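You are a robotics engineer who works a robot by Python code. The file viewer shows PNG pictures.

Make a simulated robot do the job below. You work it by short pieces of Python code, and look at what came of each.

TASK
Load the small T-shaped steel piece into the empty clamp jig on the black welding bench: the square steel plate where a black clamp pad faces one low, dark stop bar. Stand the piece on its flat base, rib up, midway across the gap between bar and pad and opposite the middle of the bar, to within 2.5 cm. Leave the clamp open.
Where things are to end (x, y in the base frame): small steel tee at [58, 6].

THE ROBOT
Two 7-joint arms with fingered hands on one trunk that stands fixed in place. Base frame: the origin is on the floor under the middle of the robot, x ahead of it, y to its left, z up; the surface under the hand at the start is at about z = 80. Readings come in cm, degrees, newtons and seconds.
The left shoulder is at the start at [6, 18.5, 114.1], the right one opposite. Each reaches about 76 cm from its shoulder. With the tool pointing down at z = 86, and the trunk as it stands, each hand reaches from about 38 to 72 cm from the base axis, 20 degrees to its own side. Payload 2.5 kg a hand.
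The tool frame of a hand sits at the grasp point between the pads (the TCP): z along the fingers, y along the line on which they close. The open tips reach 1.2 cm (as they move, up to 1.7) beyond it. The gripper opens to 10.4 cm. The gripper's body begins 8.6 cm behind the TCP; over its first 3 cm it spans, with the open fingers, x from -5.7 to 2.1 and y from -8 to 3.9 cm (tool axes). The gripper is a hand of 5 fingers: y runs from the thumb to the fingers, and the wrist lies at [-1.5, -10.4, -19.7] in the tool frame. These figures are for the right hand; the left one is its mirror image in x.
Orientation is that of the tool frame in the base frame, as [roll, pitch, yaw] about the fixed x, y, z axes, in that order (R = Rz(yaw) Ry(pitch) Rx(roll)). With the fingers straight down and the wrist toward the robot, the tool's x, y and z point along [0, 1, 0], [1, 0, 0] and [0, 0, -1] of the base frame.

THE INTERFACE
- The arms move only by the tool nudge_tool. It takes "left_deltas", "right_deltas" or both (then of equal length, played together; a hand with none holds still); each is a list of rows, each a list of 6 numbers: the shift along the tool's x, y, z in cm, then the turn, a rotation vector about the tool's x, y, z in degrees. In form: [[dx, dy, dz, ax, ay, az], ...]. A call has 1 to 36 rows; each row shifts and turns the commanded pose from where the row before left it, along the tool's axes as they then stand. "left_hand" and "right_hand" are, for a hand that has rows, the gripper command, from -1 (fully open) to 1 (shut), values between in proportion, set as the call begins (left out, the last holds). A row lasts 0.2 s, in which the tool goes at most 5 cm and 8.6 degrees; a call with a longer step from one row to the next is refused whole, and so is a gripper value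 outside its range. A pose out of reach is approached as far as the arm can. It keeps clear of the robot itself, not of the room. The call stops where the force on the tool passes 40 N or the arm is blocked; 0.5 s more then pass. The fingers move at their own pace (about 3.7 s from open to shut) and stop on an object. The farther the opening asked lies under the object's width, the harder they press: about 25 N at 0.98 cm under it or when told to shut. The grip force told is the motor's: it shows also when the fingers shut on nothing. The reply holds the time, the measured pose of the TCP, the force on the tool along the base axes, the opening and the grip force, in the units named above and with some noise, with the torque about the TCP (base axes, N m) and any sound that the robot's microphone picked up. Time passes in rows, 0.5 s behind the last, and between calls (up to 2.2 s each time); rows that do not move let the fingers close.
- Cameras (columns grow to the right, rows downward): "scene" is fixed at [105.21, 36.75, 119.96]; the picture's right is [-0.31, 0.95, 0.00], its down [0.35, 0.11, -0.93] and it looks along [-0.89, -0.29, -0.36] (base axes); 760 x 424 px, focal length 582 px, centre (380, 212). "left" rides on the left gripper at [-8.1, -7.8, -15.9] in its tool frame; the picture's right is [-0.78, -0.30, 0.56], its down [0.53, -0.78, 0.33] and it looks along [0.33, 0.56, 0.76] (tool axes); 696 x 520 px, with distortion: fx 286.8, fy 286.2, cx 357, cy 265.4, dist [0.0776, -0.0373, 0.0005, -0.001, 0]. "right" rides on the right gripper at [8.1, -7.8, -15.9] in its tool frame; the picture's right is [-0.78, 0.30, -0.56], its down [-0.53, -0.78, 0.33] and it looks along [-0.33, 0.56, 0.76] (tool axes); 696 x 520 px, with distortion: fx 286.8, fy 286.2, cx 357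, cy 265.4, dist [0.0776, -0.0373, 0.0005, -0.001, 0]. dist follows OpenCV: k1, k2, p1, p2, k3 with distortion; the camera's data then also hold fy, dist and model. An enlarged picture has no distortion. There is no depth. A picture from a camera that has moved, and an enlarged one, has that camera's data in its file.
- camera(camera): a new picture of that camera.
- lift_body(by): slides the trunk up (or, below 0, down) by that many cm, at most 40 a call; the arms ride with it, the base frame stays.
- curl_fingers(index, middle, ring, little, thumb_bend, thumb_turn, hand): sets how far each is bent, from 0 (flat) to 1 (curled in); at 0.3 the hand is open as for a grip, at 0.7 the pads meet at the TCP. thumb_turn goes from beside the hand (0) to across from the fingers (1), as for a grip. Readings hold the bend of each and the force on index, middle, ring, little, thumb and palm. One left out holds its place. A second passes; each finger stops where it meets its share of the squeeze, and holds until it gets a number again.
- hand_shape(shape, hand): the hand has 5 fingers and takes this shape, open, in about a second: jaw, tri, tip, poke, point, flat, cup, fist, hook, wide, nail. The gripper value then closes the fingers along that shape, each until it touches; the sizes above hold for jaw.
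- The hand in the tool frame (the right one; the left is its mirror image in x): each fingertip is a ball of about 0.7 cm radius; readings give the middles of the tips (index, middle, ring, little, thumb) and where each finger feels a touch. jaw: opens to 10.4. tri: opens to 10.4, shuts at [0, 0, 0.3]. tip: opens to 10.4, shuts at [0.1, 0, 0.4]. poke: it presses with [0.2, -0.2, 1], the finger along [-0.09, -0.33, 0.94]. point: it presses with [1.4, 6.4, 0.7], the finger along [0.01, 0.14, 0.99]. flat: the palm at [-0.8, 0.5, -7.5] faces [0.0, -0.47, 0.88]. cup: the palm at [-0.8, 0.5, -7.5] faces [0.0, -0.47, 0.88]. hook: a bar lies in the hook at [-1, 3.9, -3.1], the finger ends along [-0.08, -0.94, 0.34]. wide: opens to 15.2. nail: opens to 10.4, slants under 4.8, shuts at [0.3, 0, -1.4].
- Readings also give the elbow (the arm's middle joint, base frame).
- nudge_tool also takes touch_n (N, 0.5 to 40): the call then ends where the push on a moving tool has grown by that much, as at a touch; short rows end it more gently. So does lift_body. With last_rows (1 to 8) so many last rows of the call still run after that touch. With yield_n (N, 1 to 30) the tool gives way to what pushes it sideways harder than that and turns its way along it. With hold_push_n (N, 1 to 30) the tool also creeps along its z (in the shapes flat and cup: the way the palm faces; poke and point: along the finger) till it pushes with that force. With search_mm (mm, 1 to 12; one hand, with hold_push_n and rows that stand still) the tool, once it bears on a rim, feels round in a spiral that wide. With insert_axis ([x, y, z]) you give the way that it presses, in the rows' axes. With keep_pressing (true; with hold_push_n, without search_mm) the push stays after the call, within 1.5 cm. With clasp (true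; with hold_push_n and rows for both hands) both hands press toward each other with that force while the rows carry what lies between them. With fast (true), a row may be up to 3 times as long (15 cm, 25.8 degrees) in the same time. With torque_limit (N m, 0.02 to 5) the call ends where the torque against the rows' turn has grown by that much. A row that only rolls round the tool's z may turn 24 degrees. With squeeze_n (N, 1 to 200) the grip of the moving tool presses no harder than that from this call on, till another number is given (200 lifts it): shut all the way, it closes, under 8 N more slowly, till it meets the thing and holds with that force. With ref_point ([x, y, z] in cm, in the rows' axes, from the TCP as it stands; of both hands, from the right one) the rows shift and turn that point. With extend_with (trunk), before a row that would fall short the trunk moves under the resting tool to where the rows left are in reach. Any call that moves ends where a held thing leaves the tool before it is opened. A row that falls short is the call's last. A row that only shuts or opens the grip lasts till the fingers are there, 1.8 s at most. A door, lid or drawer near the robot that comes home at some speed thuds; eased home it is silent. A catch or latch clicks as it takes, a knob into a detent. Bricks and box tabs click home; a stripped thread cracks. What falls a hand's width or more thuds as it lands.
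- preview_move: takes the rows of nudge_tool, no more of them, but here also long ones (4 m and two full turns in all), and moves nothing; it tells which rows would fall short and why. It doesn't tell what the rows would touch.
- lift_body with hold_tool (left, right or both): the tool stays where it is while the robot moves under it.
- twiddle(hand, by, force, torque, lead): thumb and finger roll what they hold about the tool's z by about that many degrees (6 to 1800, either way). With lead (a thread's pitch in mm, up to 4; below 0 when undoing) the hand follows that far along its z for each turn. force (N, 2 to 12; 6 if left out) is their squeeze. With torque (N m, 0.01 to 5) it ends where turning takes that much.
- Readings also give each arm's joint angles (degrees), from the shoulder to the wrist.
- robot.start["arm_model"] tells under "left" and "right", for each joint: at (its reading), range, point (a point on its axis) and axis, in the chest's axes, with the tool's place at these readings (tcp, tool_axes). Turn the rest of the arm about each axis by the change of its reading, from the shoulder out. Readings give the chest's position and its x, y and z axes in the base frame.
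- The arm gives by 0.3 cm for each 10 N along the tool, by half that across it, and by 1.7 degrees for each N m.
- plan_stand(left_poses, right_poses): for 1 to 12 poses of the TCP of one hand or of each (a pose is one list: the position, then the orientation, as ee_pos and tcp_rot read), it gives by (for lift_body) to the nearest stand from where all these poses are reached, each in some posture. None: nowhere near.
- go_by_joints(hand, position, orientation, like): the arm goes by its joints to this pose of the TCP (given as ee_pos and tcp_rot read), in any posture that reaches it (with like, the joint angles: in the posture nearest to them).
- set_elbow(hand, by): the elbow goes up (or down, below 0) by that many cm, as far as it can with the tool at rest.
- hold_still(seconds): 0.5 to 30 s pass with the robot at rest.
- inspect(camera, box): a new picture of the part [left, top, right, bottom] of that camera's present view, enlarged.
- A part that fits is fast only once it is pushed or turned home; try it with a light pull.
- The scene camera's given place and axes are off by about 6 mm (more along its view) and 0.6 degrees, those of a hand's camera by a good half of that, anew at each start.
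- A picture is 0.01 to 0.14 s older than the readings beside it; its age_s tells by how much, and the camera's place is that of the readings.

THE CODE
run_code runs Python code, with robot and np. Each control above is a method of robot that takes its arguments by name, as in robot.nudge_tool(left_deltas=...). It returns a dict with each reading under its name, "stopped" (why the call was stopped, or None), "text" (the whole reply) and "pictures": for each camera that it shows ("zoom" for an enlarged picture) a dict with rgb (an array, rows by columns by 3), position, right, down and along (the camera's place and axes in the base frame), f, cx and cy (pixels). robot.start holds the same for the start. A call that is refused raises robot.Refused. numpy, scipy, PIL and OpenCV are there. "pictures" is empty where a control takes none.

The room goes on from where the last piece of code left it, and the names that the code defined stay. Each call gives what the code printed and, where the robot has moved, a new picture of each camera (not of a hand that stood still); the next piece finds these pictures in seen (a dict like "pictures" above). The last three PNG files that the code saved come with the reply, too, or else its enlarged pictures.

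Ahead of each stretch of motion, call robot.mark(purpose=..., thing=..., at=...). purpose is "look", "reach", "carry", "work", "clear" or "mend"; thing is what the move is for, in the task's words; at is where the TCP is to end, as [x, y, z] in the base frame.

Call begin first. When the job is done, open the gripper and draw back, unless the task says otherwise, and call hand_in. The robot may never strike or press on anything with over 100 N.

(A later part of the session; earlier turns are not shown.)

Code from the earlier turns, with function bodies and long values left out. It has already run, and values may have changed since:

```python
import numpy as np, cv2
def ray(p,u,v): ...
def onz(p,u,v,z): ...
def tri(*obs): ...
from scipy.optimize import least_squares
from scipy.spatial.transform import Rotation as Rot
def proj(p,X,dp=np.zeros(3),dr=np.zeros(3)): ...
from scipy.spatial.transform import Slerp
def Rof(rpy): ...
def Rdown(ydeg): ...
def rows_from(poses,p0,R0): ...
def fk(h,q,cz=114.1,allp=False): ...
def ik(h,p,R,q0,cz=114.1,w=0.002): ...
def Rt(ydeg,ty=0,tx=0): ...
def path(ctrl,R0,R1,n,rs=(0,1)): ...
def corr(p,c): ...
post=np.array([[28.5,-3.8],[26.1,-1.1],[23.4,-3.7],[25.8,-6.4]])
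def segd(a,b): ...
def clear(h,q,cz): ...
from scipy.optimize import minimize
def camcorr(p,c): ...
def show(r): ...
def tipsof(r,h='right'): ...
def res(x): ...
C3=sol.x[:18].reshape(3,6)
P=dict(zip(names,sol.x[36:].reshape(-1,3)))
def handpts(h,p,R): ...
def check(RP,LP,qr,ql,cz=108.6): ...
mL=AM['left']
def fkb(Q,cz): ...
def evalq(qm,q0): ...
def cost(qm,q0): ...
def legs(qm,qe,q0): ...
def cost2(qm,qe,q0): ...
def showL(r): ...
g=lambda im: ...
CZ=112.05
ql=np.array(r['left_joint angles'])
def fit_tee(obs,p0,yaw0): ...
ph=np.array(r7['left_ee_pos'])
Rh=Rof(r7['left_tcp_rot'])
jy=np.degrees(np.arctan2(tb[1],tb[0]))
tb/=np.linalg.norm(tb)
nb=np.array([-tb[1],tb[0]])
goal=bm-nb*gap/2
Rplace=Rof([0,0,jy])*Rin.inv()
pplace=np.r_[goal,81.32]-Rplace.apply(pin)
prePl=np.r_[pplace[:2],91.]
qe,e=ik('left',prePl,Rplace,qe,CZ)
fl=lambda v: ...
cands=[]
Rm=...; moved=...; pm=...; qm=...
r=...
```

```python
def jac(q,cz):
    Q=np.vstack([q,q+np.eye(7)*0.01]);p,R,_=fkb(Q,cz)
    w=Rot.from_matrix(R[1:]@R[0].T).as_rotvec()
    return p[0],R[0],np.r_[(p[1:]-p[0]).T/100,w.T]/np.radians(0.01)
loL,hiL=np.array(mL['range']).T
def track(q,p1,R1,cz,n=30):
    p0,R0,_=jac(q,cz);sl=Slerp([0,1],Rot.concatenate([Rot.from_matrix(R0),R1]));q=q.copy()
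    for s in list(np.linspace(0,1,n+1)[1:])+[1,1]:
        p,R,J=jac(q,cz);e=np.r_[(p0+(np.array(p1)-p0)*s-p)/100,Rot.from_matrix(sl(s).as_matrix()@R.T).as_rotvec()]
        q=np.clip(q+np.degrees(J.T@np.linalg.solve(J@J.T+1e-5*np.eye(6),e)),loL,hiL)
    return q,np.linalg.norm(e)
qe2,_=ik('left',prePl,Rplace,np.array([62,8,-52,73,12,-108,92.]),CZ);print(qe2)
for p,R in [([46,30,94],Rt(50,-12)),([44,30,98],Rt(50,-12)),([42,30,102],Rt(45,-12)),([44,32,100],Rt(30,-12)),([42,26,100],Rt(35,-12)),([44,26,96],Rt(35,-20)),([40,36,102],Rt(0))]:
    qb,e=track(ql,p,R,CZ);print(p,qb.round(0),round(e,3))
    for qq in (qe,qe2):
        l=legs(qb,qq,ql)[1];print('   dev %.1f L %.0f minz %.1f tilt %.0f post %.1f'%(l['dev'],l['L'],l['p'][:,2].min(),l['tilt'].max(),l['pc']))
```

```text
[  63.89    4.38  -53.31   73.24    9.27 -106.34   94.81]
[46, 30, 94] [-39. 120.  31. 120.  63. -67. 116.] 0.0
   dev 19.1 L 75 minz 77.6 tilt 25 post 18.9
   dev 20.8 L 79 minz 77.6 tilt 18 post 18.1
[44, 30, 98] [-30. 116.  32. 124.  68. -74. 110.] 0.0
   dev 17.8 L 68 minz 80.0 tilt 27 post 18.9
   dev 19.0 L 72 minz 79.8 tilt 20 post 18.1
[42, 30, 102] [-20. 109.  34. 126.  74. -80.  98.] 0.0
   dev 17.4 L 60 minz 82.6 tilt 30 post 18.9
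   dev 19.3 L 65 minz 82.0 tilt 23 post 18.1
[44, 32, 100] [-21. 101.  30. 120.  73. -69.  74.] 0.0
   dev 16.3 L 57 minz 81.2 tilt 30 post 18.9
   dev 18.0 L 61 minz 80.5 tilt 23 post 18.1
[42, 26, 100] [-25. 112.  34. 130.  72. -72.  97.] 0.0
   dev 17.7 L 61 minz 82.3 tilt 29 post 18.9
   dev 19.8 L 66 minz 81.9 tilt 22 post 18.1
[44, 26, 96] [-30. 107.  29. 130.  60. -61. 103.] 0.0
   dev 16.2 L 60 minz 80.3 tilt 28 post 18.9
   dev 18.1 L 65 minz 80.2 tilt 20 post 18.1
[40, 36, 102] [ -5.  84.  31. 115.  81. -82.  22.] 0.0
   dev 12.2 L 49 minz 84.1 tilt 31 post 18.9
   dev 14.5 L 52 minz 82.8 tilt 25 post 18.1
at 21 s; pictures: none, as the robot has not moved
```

```python
def costC(qc,qb):
    l=legs(qb,qc,qb)[1];RR=Rot.from_matrix(l['R'][-1])
    return l['L']+np.linalg.norm(l['p'][-1]-prePl)+0.12*(l['A']+np.degrees((RR.inv()*Rplace).magnitude()))+0.02*np.mean(l['tilt']**2)+3*max(0,l['dev']-9)**2+3*np.sum(np.maximum(0,max(90,min(l['p'][0,2],l['p'][-1,2])-2)-l['p'][:,2])**2)
for p,R in [([46,30,96],Rt(50,-12)),([44,30,98],Rt(45,-12)),([44,32,100],Rt(30,-12)),([42,30,102],Rt(45,-12))]:
    qb,e=track(ql,p,R,CZ)
    s=minimize(costC,[40,66,-15,120,50,-95,75],args=(qb,),bounds=[(38,140),(0,68),(-140,140),(10,128),(-155,155),(-104,104),(-165,165)],method='L-BFGS-B')
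    l=legs(qb,s.x,qb)[1];print(p,qb.round(0),'->',s.x.round(0),'dev %.1f total %.0f'%(l['dev'],np.linalg.norm(p-ph)+l['L']+np.linalg.norm(l['p'][-1]-prePl)));print(l['p'][::2].T.round(0),l['tilt'][::2].round(0),track(s.x,prePl,Rplace,CZ)[0].round(0))
print('rows only')
for a in [([42,36,102],Rt(10,-6)),([42,34,102],Rt(25,-12)),([39,32,104],Rt(35,-12))]:
    for b_ in [([42,34,92],Rt(10,-12)),([43,28,91],Rt(20,-12)),([40,30,91],Rt(35,-12))]:
        q1_,_=track(ql,*a,CZ);q2_,_=track(q1_,*b_,CZ);q3_,e=track(q2_,prePl,Rplace,CZ)
        print(a[0],b_[0],q1_[:2].round(0),q2_[:2].round(0),q3_[:2].round(0),round(e,2),robot.preview_move(left_deltas=rows_from([a,b_,(prePl,Rplace)],ph,Rh))['text'][:60].split('\n')[0])
```

```text
[46, 30, 96] [-36. 119.  32. 120.  66. -69. 112.] -> [ 38.  68. -24. 128.  49. -83.  80.] dev 7.8 total 55
[[46. 45. 44. 43. 43. 44. 45. 46.]
 [30. 34. 36. 37. 36. 33. 30. 25.]
 [96. 97. 98. 97. 96. 96. 96. 98.]] [ 2.  1.  2.  4.  6.  7.  9. 10.] [  66.    6.  -57.   73.   14. -106.   98.]
[44, 30, 98] [-28. 113.  31. 124.  68. -72. 103.] -> [ 38.  68. -22. 128.  50. -86.  79.] dev 5.5 total 54
[[44. 43. 43. 42. 43. 43. 44. 46.]
 [30. 33. 35. 35. 34. 32. 29. 26.]
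 [98. 99. 98. 98. 97. 97. 97. 98.]] [2. 1. 2. 4. 6. 7. 8. 9.] [  66.    6.  -57.   73.   14. -106.   98.]
[44, 32, 100] [-21. 101.  30. 120.  73. -69.  74.] -> [ 38.  68. -19. 128.  52. -90.  77.] dev 3.0 total 52
[[ 44.  43.  43.  43.  43.  43.  44.  45.]
 [ 32.  34.  34.  34.  33.  32.  29.  27.]
 [100. 100.  99.  99.  98.  98.  98.  99.]] [2. 2. 2. 3. 4. 5. 6. 7.] [  66.    6.  -57.   73.   13. -106.   97.]
[42, 30, 102] [-20. 109.  34. 126.  74. -80.  98.] -> [ 38.  68. -16. 128.  54. -92.  78.] dev 4.6 total 58
[[ 42.  41.  41.  41.  41.  42.  43.  44.]
 [ 30.  33.  34.  34.  34.  32.  30.  27.]
 [102. 102. 102. 101. 100. 100. 100. 100.]] [2. 2. 3. 5. 6. 7. 8. 8.] [  66.    6.  -57.   73.   14. -106.   98.]
rows only
[42, 36, 102] [42, 34, 92] [-11.  90.] [-17.  77.] [-66. 147.] 0.43 left hand would fall short: row 3 (row 3: joint 1, 2 at its 
[42, 36, 102] [43, 28, 91] [-11.  90.] [-32. 103.] [-66. 147.] 0.43 left hand would fall short: row 3 (row 3: joint 1, 2 at its 
[42, 36, 102] [40, 30, 91] [-11.  90.] [-23.  94.] [-66. 147.] 0.43 left hand would fall short: row 3 (row 3: joint 1, 2 at its 
[42, 34, 102] [42, 34, 92] [-12.  90.] [-19.  78.] [-66. 147.] 0.43 left hand would fall short: row 3 (row 3: joint 1, 2 at its 
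[42, 34, 102] [43, 28, 91] [-12.  90.] [-32. 102.] [-66. 147.] 0.43 left hand would fall short: row 3 (row 3: joint 1, 2 at its 
[42, 34, 102] [40, 30, 91] [-12.  90.] [-25.  93.] [-66. 147.] 0.43 left hand would fall short: row 3 (row 3: joint 1, 2 at its 
[39, 32, 104] [42, 34, 92] [-7. 92.] [-15.  76.] [-66. 147.] 0.43 left hand would fall short: row 3 (row 3: joint 1, 2 at its 
[39, 32, 104] [43, 28, 91] [-7. 92.] [-32. 103.] [-66. 147.] 0.43 left hand would fall short: row 3 (row 3: joint 1, 2 at its 
[39, 32, 104] [40, 30, 91] [-7. 92.] [-24.  93.] [-66. 147.] 0.43 left hand would fall short: row 3 (row 3: joint 1, 2 at its
at 21 s; pictures: scene
```

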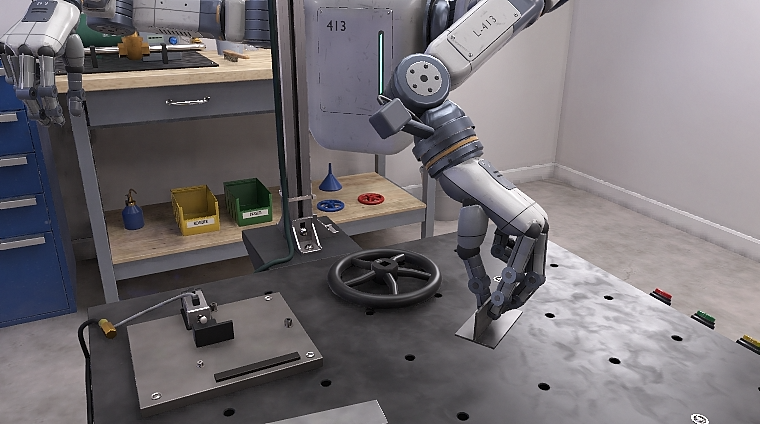

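```python
robot.mark(purpose='carry',thing='small steel tee',at=fl(pplace))
pB,RB=np.array([44,32,100.]),Rt(30,-12)
r=robot.nudge_tool(left_deltas=rows_from(path([ph,pB],Rh,RB,9),ph,Rh));showL(r);r8=r
qb=np.array(r['left_joint angles'])
s=minimize(costC,[40,66,-15,120,50,-95,75],args=(qb,),bounds=[(40,140),(0,66),(-140,140),(10,126),(-155,155),(-104,104),(-165,165)],method='L-BFGS-B');qc=s.x
l=legs(qb,qc,qb)[1];print(qc.round(0),l['dev'],l['p'][::2].T.round(0),l['tilt'].max())
if not r['stopped'] and r['left_finger forces'][4]>10 and l['dev']<10 and l['tilt'].max()<20:
    pm,Rm=fk('left',qc,CZ)
    r=robot.go_by_joints(hand='left',position=fl(pm),orientation=fl(Rm.as_euler('xyz',degrees=True)),like=fl(qc));showL(r);r9=r
    pc_,Rc_=np.array(r['left_ee_pos']),Rof(r['left_tcp_rot'])
    print(robot.preview_move(left_deltas=rows_from([(prePl,Rplace),(pplace,Rplace)],pc_,Rc_))['text'])
```

```text
t: 23.1
left_ee_pos: [43.9, 32.08, 100.09]
left_tcp_rot: [179.8, 12.1, 119.9]
left_force: [0.6, 0.3, -1.0]
left_ft_torque: [0.02, -0.01, 0.04]
left_grip_width: 0.0
left_grasp_force: 24.9
left_shape: tri
left_bend: [0.7, 0.71, 1.0, 1.0, 0.68, 1.0]
left_finger forces: [12.1, 11.9, 0.0, 0.0, 24.0, 0.0]
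left_fingertips: [[-0.98, 0.25, 0.41], [0.83, 0.42, 0.32], [2.52, -0.38, -6.53], [3.71, -0.55, -7.09], [0.02, -0.83, 0.23]]
left_touch: [[-0.98, -0.29, 0.34], [0.82, -0.04, 0.36], -, -, [-0.15, -0.42, 0.31]]
left_joint angles: [-19.0, 100.9, 29.2, 119.7, 73.4, -68.6, 73.6]
left_elbow: [9.59, 44.85, 117.13]
left joints allow a turn about the tool's z of: [190.0, -140.0]
trunk travel left (down, up): [-51.4, 42.6]
chest position: [-0.02, 0.1, 111.89]
chest axes: [[1.0, 0.0, 0.0], [0.0, 1.0, -0.0001], [0.0, 0.0001, 1.0]]
stops so far: 1
[ 40.  66. -20. 126.  52. -91.  75.] 3.1596252567840604 [[ 44.  43.  43.  43.  43.  44.  45.  46.]
 [ 32.  34.  35.  34.  34.  32.  30.  27.]
 [100. 100.  99.  99.  98.  98.  98.  99.]] 6.380830534341517
t: 25.6
left_ee_pos: [45.49, 26.97, 99.03]
left_tcp_rot: [176.4, 18.0, 120.4]
left_force: [0.2, -1.2, -1.0]
left_ft_torque: [0.0, 0.06, -0.02]
left_grip_width: 0.0
left_grasp_force: 25.2
left_shape: tri
left_bend: [0.7, 0.71, 1.0, 1.0, 0.68, 1.0]
left_finger forces: [12.3, 11.4, 0.0, 0.0, 23.6, 0.0]
left_fingertips: [[-0.98, 0.25, 0.41], [0.83, 0.42, 0.32], [2.52, -0.38, -6.53], [3.71, -0.55, -7.09], [-0.09, -0.84, 0.2]]
left_touch: [[-1.06, -0.26, 0.41], [0.75, -0.01, 0.3], -, -, [-0.13, -0.38, 0.32]]
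left_joint angles: [40.1, 65.5, -19.4, 126.1, 51.3, -92.2, 74.8]
left_elbow: [14.78, 42.85, 103.83]
trunk travel left (down, up): [-51.4, 42.6]
chest position: [-0.02, 0.1, 111.88]
chest axes: [[1.0, 0.0, 0.0], [0.0, 1.0, -0.0001], [0.0, 0.0001, 1.0]]
stops so far: 1
every row is in reach
left fingertips at the last pose, as now bent (base frame): [[59.3, 5.2, 83.7], [58.0, 6.5, 83.4], [54.9, 7.5, 89.6], [53.7, 8.1, 90.0], [58.0, 5.0, 83.6]]
at 26 s; pictures: scene, left
```

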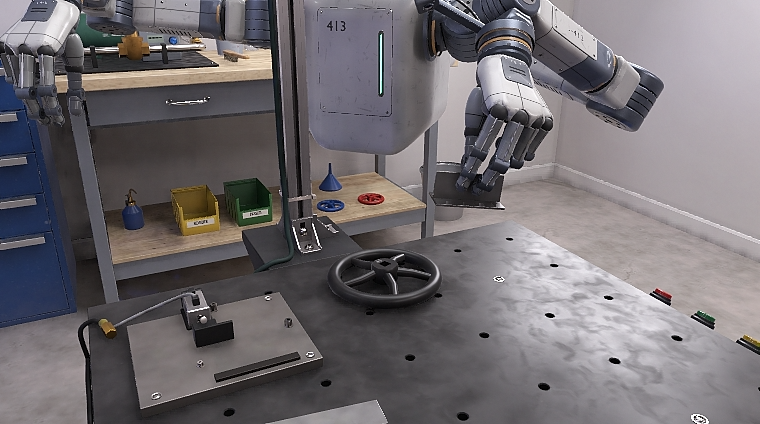

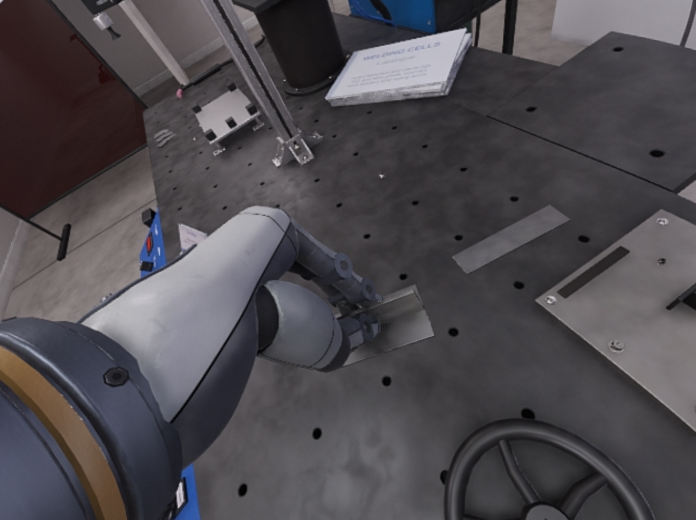

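```python
hov=np.r_[pplace[:2],87.6]
ps=path([pc_,[56,10,95],hov],Rc_,Rplace,12)
q=np.array(r['left_joint angles']);mins=[]
for p,R in ps:
    q,e=track(q,p,R,CZ,5);mins.append(min(clear('left',q,CZ)[0].min(),np.linalg.norm(handpts('left',p,R)[:,None,:2]-post[None],axis=2).min()))
print(np.round(mins),q)
rows=rows_from(ps,pc_,Rc_);pv=robot.preview_move(left_deltas=rows)['text']
if pv.startswith('every') and min(mins)>12:
    r=robot.nudge_tool(left_deltas=rows);showL(r);r10=r
    l9=robot.inspect(camera='left',box=[300,250,560,470])['pictures']['zoom']
    s9=robot.inspect(camera='scene',box=[130,250,370,400])['pictures']['zoom']
    g9=robot.inspect(camera='right',box=[20,20,250,200])['pictures']['zoom']
```

```text
[24. 23. 23. 21. 20. 19. 18. 18. 18. 18. 17. 17.] [  62.02    5.72  -57.69   71.94   10.89 -102.13   98.82]
t: 28.4
left_ee_pos: [58.35, 5.72, 87.81]
left_tcp_rot: [177.4, 12.0, 142.0]
left_force: [-0.1, -0.5, -0.3]
left_ft_torque: [0.03, 0.01, -0.01]
left_grip_width: 0.0
left_grasp_force: 24.9
left_shape: tri
left_bend: [0.7, 0.71, 1.0, 1.0, 0.68, 1.0]
left_finger forces: [12.3, 11.3, 0.0, 0.0, 23.6, 0.0]
left_fingertips: [[-0.98, 0.25, 0.41], [0.83, 0.42, 0.32], [2.52, -0.38, -6.53], [3.71, -0.55, -7.09], [-0.09, -0.84, 0.2]]
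left_touch: [[-0.99, -0.16, 0.39], [0.79, 0.01, 0.32], -, -, [-0.11, -0.38, 0.36]]
left_joint angles: [62.2, 5.3, -57.2, 71.7, 10.6, -102.3, 98.4]
left_elbow: [30.43, 18.92, 100.65]
left joints allow a turn about the tool's z of: [150.0, -40.0]
trunk travel left (down, up): [-51.4, 42.6]
chest position: [-0.06, 0.08, 111.95]
chest axes: [[1.0, 0.0, -0.0001], [0.0, 1.0, 0.0], [0.0001, 0.0, 1.0]]
stops so far: 1
at 28 s; pictures: scene, left, 088_zoom.png, 089_zoom.png, 090_zoom.png
```

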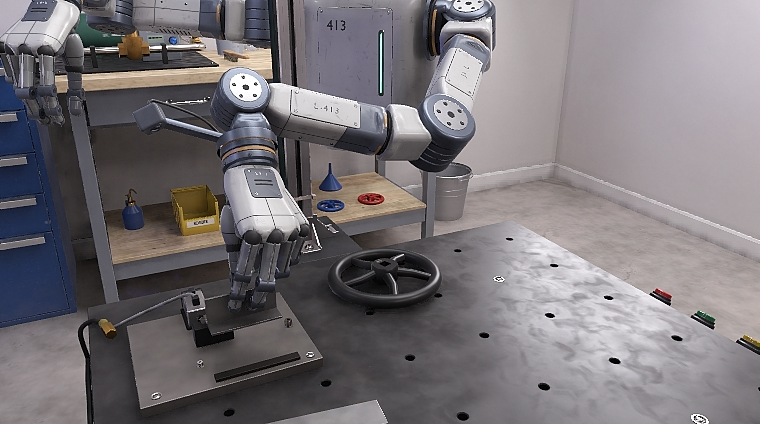

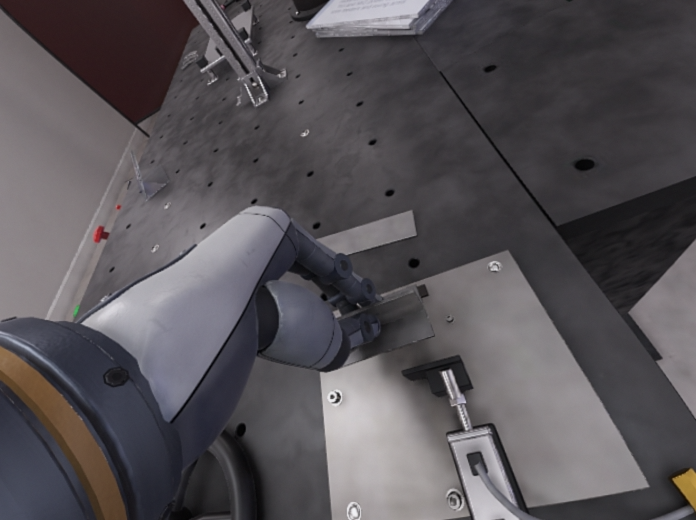

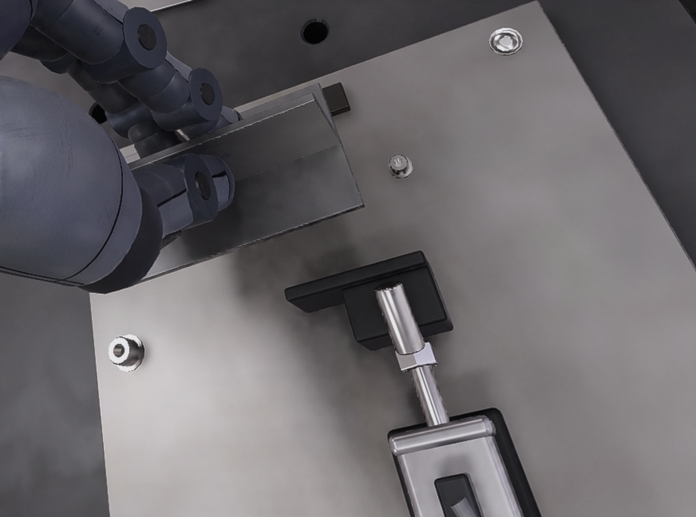

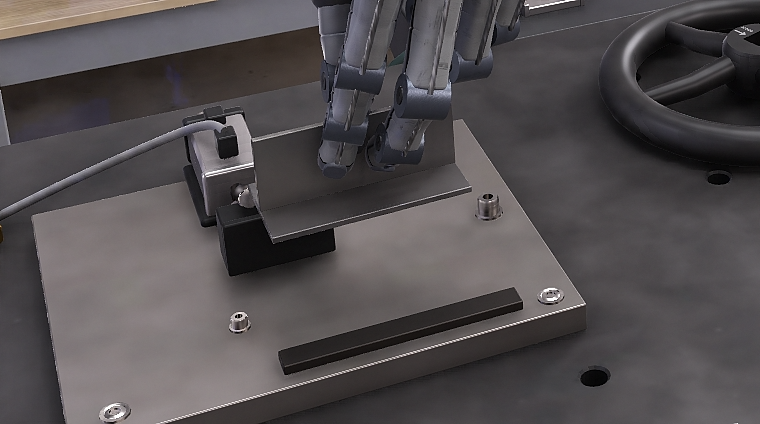

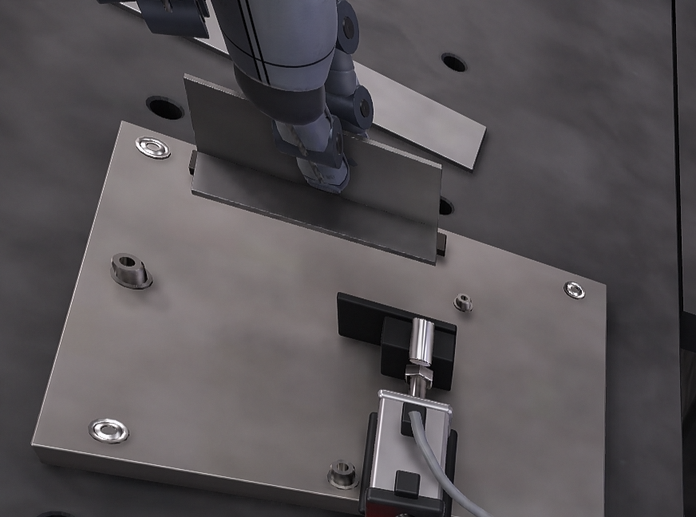

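```python
def refit(im,c0,d):
    f=lambda e:np.r_[np.concatenate([proj(camcorr(im,c0+e),P[n])-uv for n,uv in d.items()])/1.2,e/0.2]
    s=least_squares(f,np.zeros(6));print('cam',s.x,np.sqrt(np.mean(s.fun[:-6]**2)).round(2));return camcorr(im,c0+s.x)
cl=refit(l9,C3[1],{'boltFR':(506,41),'pinS':(399,163),'pinB':(119,351),'barFR':(341,82),'barNR':(350,106),'padL':(285,290),'padR':(421,251),'h4':(314,31),'pFR':(537,1)})
cs=refit(s9,C3[0],{'boltFR':(114,412),'boltFL':(551,295),'pinS':(239,316),'pinB':(487,197),'h3':(594,376),'pFL':(586,303),'pNR':(32,216)})
cg=refit(g9,C3[2],{'boltFR':(574,290),'boltFL':(152,147),'boltNL':(109,430),'pinS':(463,298),'pinB':(126,261),'pFL':(121,121),'pFR':(606,285),'pNL':(32,444),'padL':(338,293),'padR':(457,325)})
x9,e=fit_tee([(cl,{'bFR':(363,205),'bFL':(320,84),'ribF':(312,98)}),(cs,{'bFL':(273,239),'bNL':(471,186),'ribF':(252,140)}),(cg,{'bFR':(436,262),'bNR':(192,189),'ribF':(441,167),'ribN':(184,75)})],[58,5.6,85.5],-45)
print(x9,e,'goal',goal,jy,'offset along/across',(x9[:2]-goal)@tb,(x9[:2]-goal)@nb)
```

```text
cam [ 0.09 -0.11  0.22  0.01  0.1  -0.03] 0.38
cam [ 0.    0.03  0.02  0.04 -0.   -0.02] 0.31
cam [0.15 0.08 0.08 0.05 0.16 0.05] 0.77
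[ 58.39   5.28  85.63  -1.41  -0.23 -43.09] 0.9589224151906173 goal [58.16  5.61] -44.730591161309256 offset along/across 0.39675219752659713 -0.0782501959276167
at 28 s; pictures: none, as the robot has not moved
```

```python
ph=np.array(r10['left_ee_pos']);Rh=Rof(r10['left_tcp_rot'])
ph=(ph+hov)/2
Rin=Rh.inv()*Rof(x9[3:]);pin=Rh.inv().apply(x9[:3]-ph)
Rp2=Rof([0,0,jy])*Rin.inv();pp2=np.r_[goal,81.32]-Rp2.apply(pin);print(pp2)
sl=Slerp([0,1],Rot.concatenate([Rplace,Rp2]));ps=[]
H=hov[2]-pp2[2]
for dz in (H-0.5,H-1,H-1.5,H-2,H-2.5,1.0,0.65,0.4,0.2,0.05,-0.1,-0.22,-0.34):
    s_=min(1,(H-dz)/2.0);ps.append((np.r_[hov[:2]+(pp2[:2]-hov[:2])*s_,pp2[2]+dz],sl(s_)))
robot.mark(purpose='carry',thing='small steel tee',at=fl(pp2))
r=robot.nudge_tool(left_deltas=rows_from(ps,hov,Rplace),touch_n=3);showL(r);r11=r
l10=robot.inspect(camera='left',box=[300,230,560,450])['pictures']['zoom']
s10=robot.inspect(camera='scene',box=[170,300,330,400])['pictures']['zoom']
g10=robot.inspect(camera='right',box=[40,40,200,165])['pictures']['zoom']
```

```text
[58.06  6.06 83.4 ]
t: 31.9
left_ee_pos: [58.22, 5.99, 83.4]
left_tcp_rot: [175.9, 12.1, 140.1]
left_force: [-0.6, 0.5, 0.0]
left_ft_torque: [0.05, -0.02, -0.02]
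left_grip_width: 0.0
left_grasp_force: 25.1
left_shape: tri
left_bend: [0.7, 0.71, 1.0, 1.0, 0.68, 1.0]
left_finger forces: [12.8, 10.4, 0.0, 0.1, 23.4, 0.1]
left_fingertips: [[-0.77, 0.34, 0.43], [0.92, 0.31, 0.27], [2.52, -0.38, -6.53], [3.71, -0.55, -7.09], [-0.09, -0.84, 0.2]]
left_touch: [[-0.78, -0.07, 0.39], [0.96, -0.09, 0.35], -, -, [-0.12, -0.3, 0.21]]
left_joint angles: [57.4, 6.2, -59.6, 70.8, 7.3, -96.6, 99.9]
left_elbow: [29.29, 19.62, 98.36]
left joints allow a turn about the tool's z of: [150.0, -40.0]
trunk travel left (down, up): [-51.5, 42.5]
chest position: [-0.08, 0.08, 111.95]
chest axes: [[1.0, 0.0, 0.0001], [0.0, 1.0, 0.0], [-0.0001, 0.0, 1.0]]
stops so far: 1
stopped in row 13 (left hand): the force on the tool changed by as much as was asked; the commanded pose now lies on the row's line, as far along as the tool got
at 32 s; pictures: scene, left, 093_zoom.png, 094_zoom.png, 095_zoom.png
```

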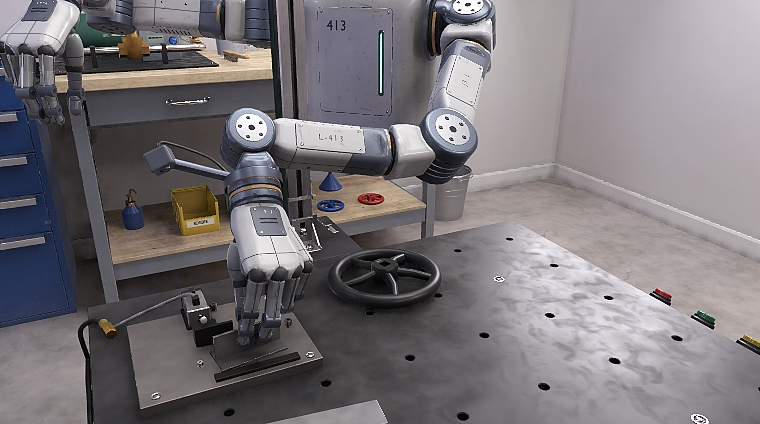

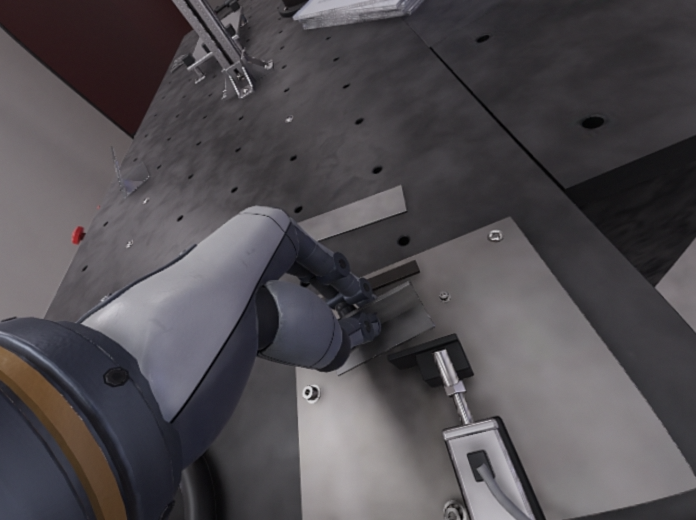

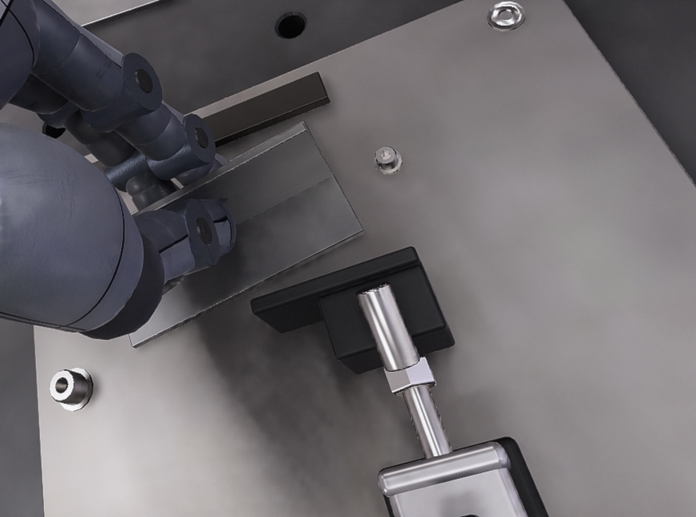

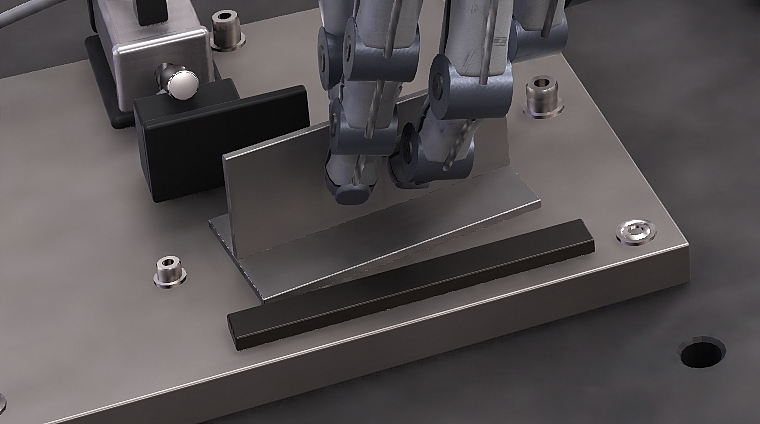

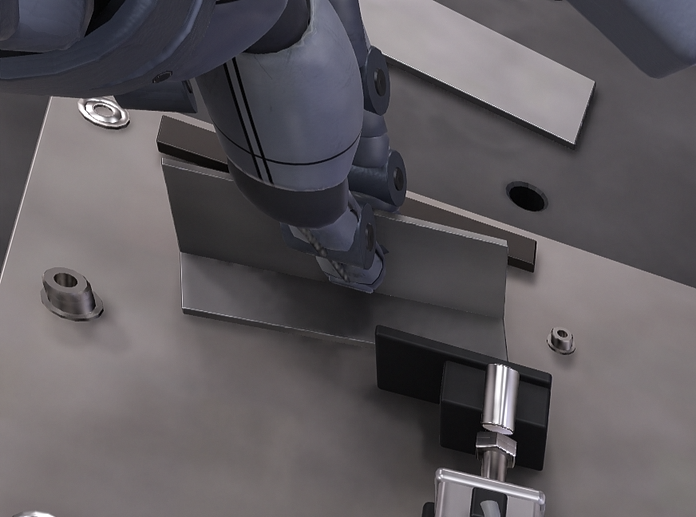

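```python
cl=refit(l10,C3[1],{'boltFR':(506,16),'pinS':(386,156),'pinB':(63,384),'barFR':(319,72),'barNR':(329,98),'padL':(251,301),'padR':(413,246),'h4':(290,25)})
cs=refit(s10,C3[0],{'boltFL':(636,231),'pinS':(168,261),'pinB':(542,81),'h3':(702,352),'pFL':(689,243)})
cg=refit(g10,C3[2],{'boltFL':(104,112),'pinS':(562,334),'pinB':(66,277),'padL':(376,326),'padR':(551,373),'h4':(526,196)})
x10,e=fit_tee([(cl,{'bFR':(363,231),'bFL':(303,121),'ribF':(304,128),'bNR':(133,346)}),(cs,{'bFL':(263,298),'bNL':(540,200),'ribF':(224,156),'bFR':(209,220)}),(cg,{'bNR':(182,308),'ribF':(507,244),'ribN':(161,160)})],[58,5.6,81.3],-45)
print(x10,e,'offset along/across',(x10[:2]-goal)@tb,(x10[:2]-goal)@nb,'skew',x10[5]-jy)
```

```text
cam [-0.02 -0.11  0.11 -0.03  0.1  -0.07] 0.64
cam [-0.03 -0.02  0.11 -0.02 -0.04 -0.16] 0.62
cam [ 0.19  0.09  0.05  0.09  0.15 -0.02] 1.49
[ 58.28   5.62  81.28   0.3   -0.27 -36.95] 0.8302782566968011 offset along/across 0.08278325075352105 0.09520522950672052 skew 7.776542222675026
at 32 s; pictures: none, as the robot has not moved
```

```python
ph=np.array(r11['left_ee_pos']);Rh=Rof(r11['left_tcp_rot']);c0=np.r_[x10[:2],ph[2]]
ps=[]
for s_ in (0.3,0.72,1):
    T=Rof([0,0,-7.5*s_]);ps.append((c0+T.apply(ph-c0)+np.r_[(goal-x10[:2])*s_,0],T*Rh))
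r=robot.nudge_tool(left_deltas=rows_from(ps,ph,Rh));showL(r);r12=r
l11=robot.inspect(camera='left',box=[300,230,560,450])['pictures']['zoom']
s11=robot.inspect(camera='scene',box=[170,300,330,400])['pictures']['zoom']
```

```text
t: 33.0
left_ee_pos: [58.11, 6.01, 83.41]
left_tcp_rot: [175.8, 12.1, 132.7]
left_force: [0.1, 0.1, 0.0]
left_ft_torque: [0.02, 0.0, 0.03]
left_grip_width: 0.0
left_grasp_force: 24.9
left_shape: tri
left_bend: [0.7, 0.71, 1.0, 1.0, 0.68, 1.0]
left_finger forces: [13.2, 9.6, 0.0, 0.0, 23.0, 0.0]
left_fingertips: [[-0.77, 0.34, 0.43], [1.07, 0.28, 0.33], [2.52, -0.38, -6.53], [3.71, -0.55, -7.09], [-0.09, -0.84, 0.2]]
left_touch: [[-0.78, 0.01, 0.34], [0.96, -0.15, 0.27], -, -, [-0.08, -0.29, 0.19]]
left_joint angles: [56.2, 10.0, -59.8, 75.9, 9.1, -93.0, 94.7]
left_elbow: [28.83, 21.68, 97.53]
left joints allow a turn about the tool's z of: [140.0, -50.0]
trunk travel left (down, up): [-51.5, 42.5]
chest position: [-0.07, 0.08, 111.95]
chest axes: [[1.0, 0.0, 0.0], [0.0, 1.0, 0.0], [0.0, 0.0, 1.0]]
stops so far: 1
at 33 s; pictures: scene, left, 098_zoom.png, 099_zoom.png
```

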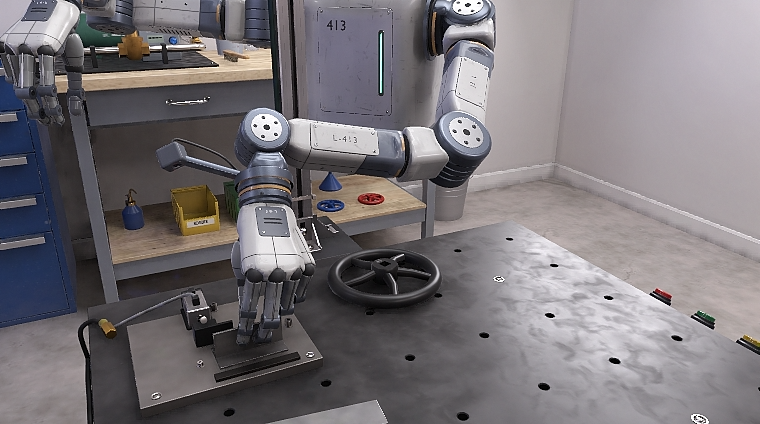

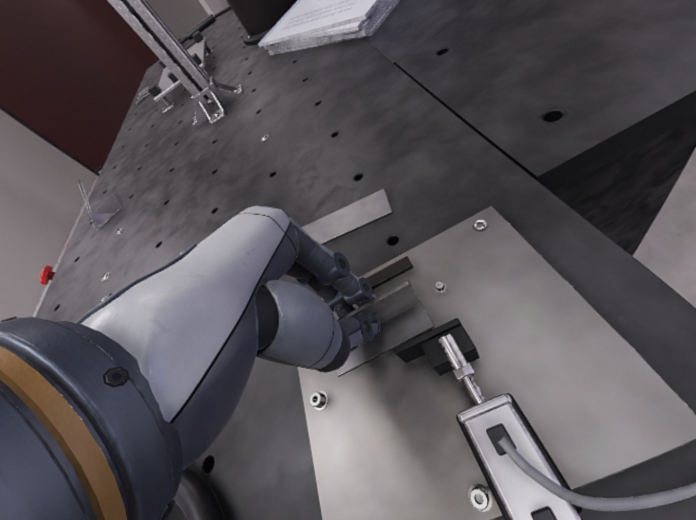

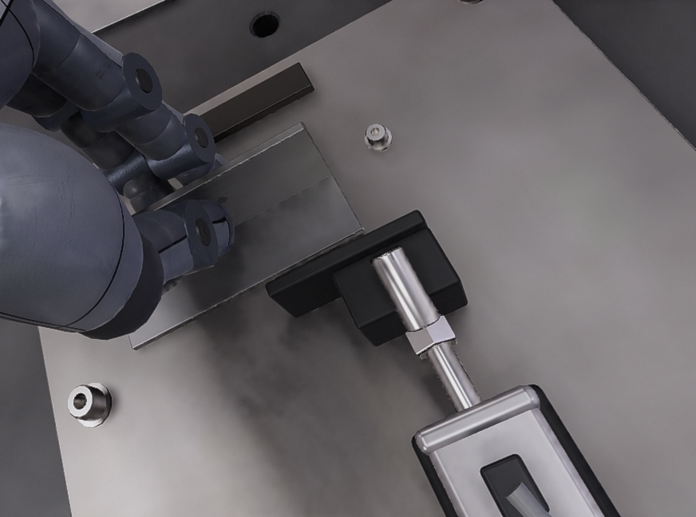

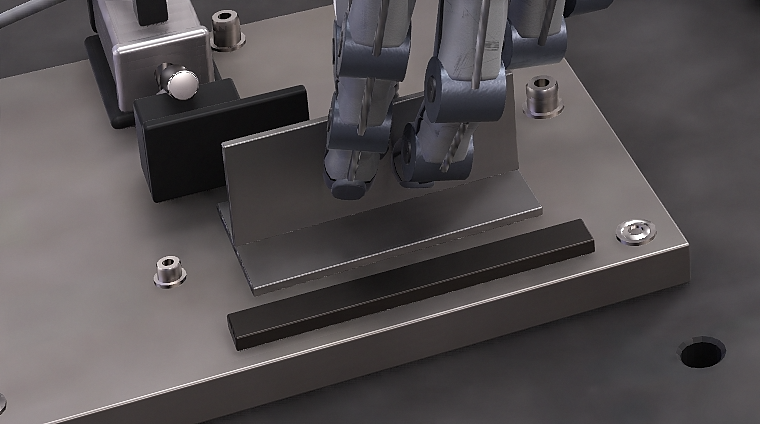

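```python
ph=np.array(r12['left_ee_pos']);Rh=Rof(r12['left_tcp_rot'])
ps1=[(ph,Rh)]+[(ph+[0,0,z],Rh) for z in (0.7,2.0,3.6)]
end=np.array([55,16,98.]);ps2=path([ps1[-1][0],[58,7,95],end],Rh,Rt(30,-12),9)
q=np.array(r12['left_joint angles']);mins=[]
for p,R in ps1+ps2:
    q,e=track(q,p,R,CZ,4);mins.append(min(clear('left',q,CZ)[0].min(),np.linalg.norm(handpts('left',p,R)[:,None,:2]-post[None],axis=2).min()))
rows=rows_from(ps1+ps2,ph,Rh);rows[0]=[0]*6
pv=robot.preview_move(left_deltas=rows)['text'];print(min(mins),q,pv[:40])
if pv.startswith('every') and min(mins)>12:
    robot.mark(purpose='clear',thing='small steel tee',at=fl(end))
    r=robot.nudge_tool(left_deltas=rows[:1],left_hand=0.6);print(r['left_grip_width'],r['left_finger forces'])
    if r['left_grip_width']>1.0 and max(r['left_finger forces'])<1:
        r=robot.nudge_tool(left_deltas=rows[1:4]);print(r['stopped'])
        if not r['stopped']:
            r=robot.nudge_tool(left_deltas=rows[4:],left_hand=-1)
    showL(r)
    s12=robot.inspect(camera='scene',box=[170,300,330,400])['pictures']['zoom']
    g12=robot.inspect(camera='right',box=[40,40,200,165])['pictures']['zoom']
```

```text
17.186118087740653 [  63.9    31.5   -42.1    98.57   33.41 -103.08   70.12] every row is in reach
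left fingertips at
2.33 [0.0, 0.1, 0.1, 0.0, 0.1, 0.0]
None
t: 37.7
left_ee_pos: [54.92, 15.87, 98.03]
left_tcp_rot: [-179.9, 12.3, 119.7]
left_force: [0.1, 0.1, 0.2]
left_ft_torque: [0.02, -0.02, -0.01]
left_grip_width: 9.7
left_grasp_force: 0.0
left_shape: tri
left_bend: [0.31, 0.3, 0.95, 0.96, 0.35, 0.98]
left_finger forces: [0.1, 0.0, 0.0, 0.0, 0.1, 0.1]
left_fingertips: [[-0.92, 5.7, 0.21], [0.7, 5.85, 0.39], [2.51, -0.68, -5.61], [3.59, -0.82, -6.26], [0.01, -5.85, 0.01]]
left_joint angles: [63.6, 31.0, -41.2, 98.5, 33.1, -103.3, 69.3]
left_elbow: [28.31, 30.97, 102.58]
left joints allow a turn about the tool's z of: [130.0, -90.0]
trunk travel left (down, up): [-51.5, 42.5]
chest position: [-0.08, 0.09, 111.98]
chest axes: [[1.0, 0.0, 0.0001], [0.0, 1.0, -0.0001], [-0.0001, 0.0001, 1.0]]
stops so far: 1
at 38 s; pictures: scene, left, 105_zoom.png, 106_zoom.png
```

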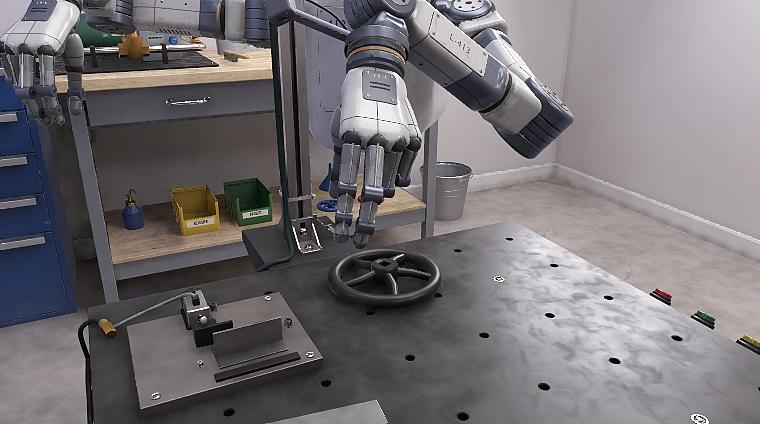

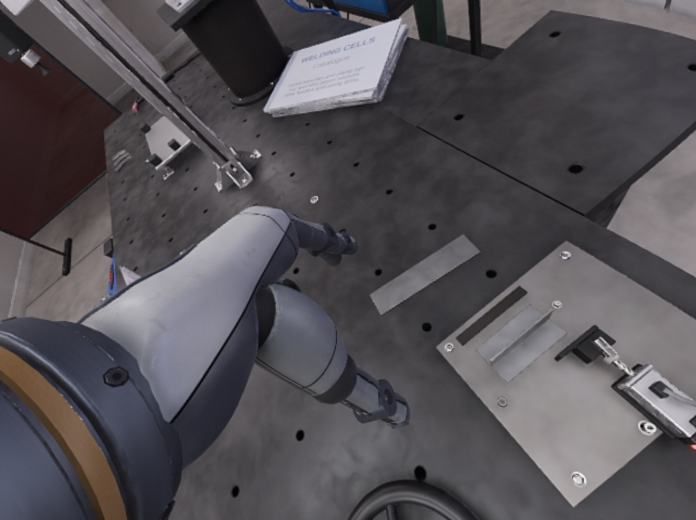

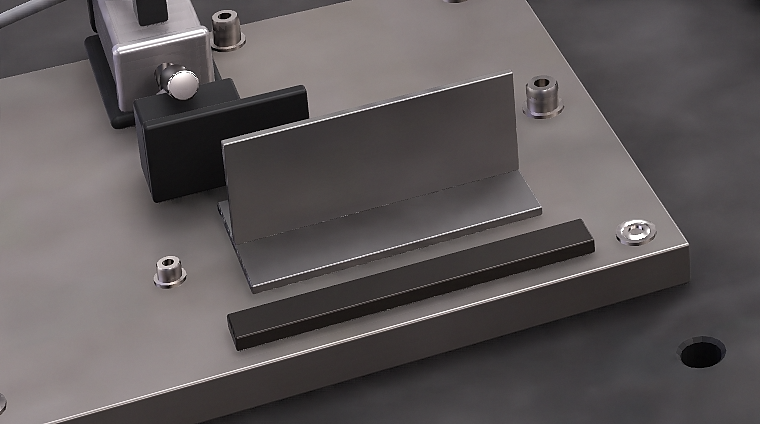

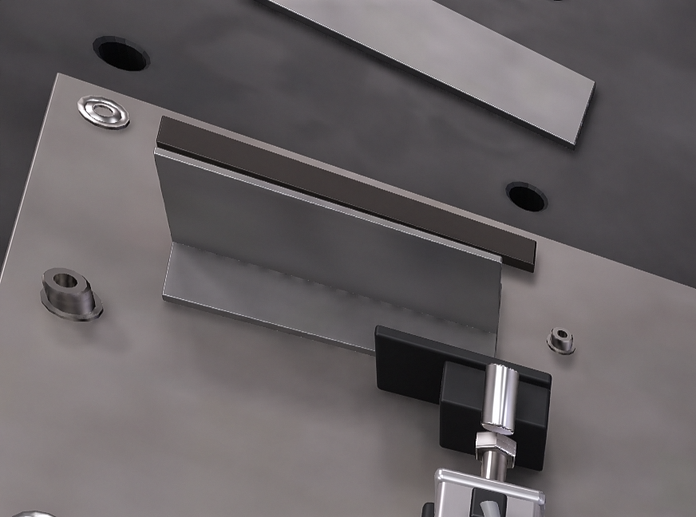

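```python
cs=refit(s12,C3[0],{'boltFL':(636,231),'pinS':(168,261),'pinB':(542,81),'h3':(702,352),'pFL':(689,243)})
cg=refit(g12,C3[2],{'boltFL':(104,112),'pinS':(562,334),'pinB':(66,277),'pFL':(58,72),'h3':(121,53),'h4':(526,196)})
x,e=fit_tee([(cs,{'bFL':(252,287),'bNL':(541,208),'ribF':(222,142),'bFR':(218,204),'ribN':(512,71)}),(cg,{'bNR':(163,295),'ribF':(501,260),'ribN':(154,150)})],[58,5.6,81.3],-45)
print(x,e,'offset along/across',(x[:2]-goal)@tb,(x[:2]-goal)@nb,'skew',x[5]-jy)
```

```text
cam [-0.03 -0.02  0.11 -0.02 -0.04 -0.16] 0.62
cam [0.2  0.24 0.06 0.14 0.11 0.11] 1.14
[ 58.07   5.58  81.24   0.72  -0.21 -44.2 ] 0.5021839113854585 offset along/across -0.04199692338374939 -0.0785143536440258 skew 0.5309240646922575
at 38 s; pictures: none, as the robot has not moved
```

Request:
hand_in()

```text
Handed in.
```

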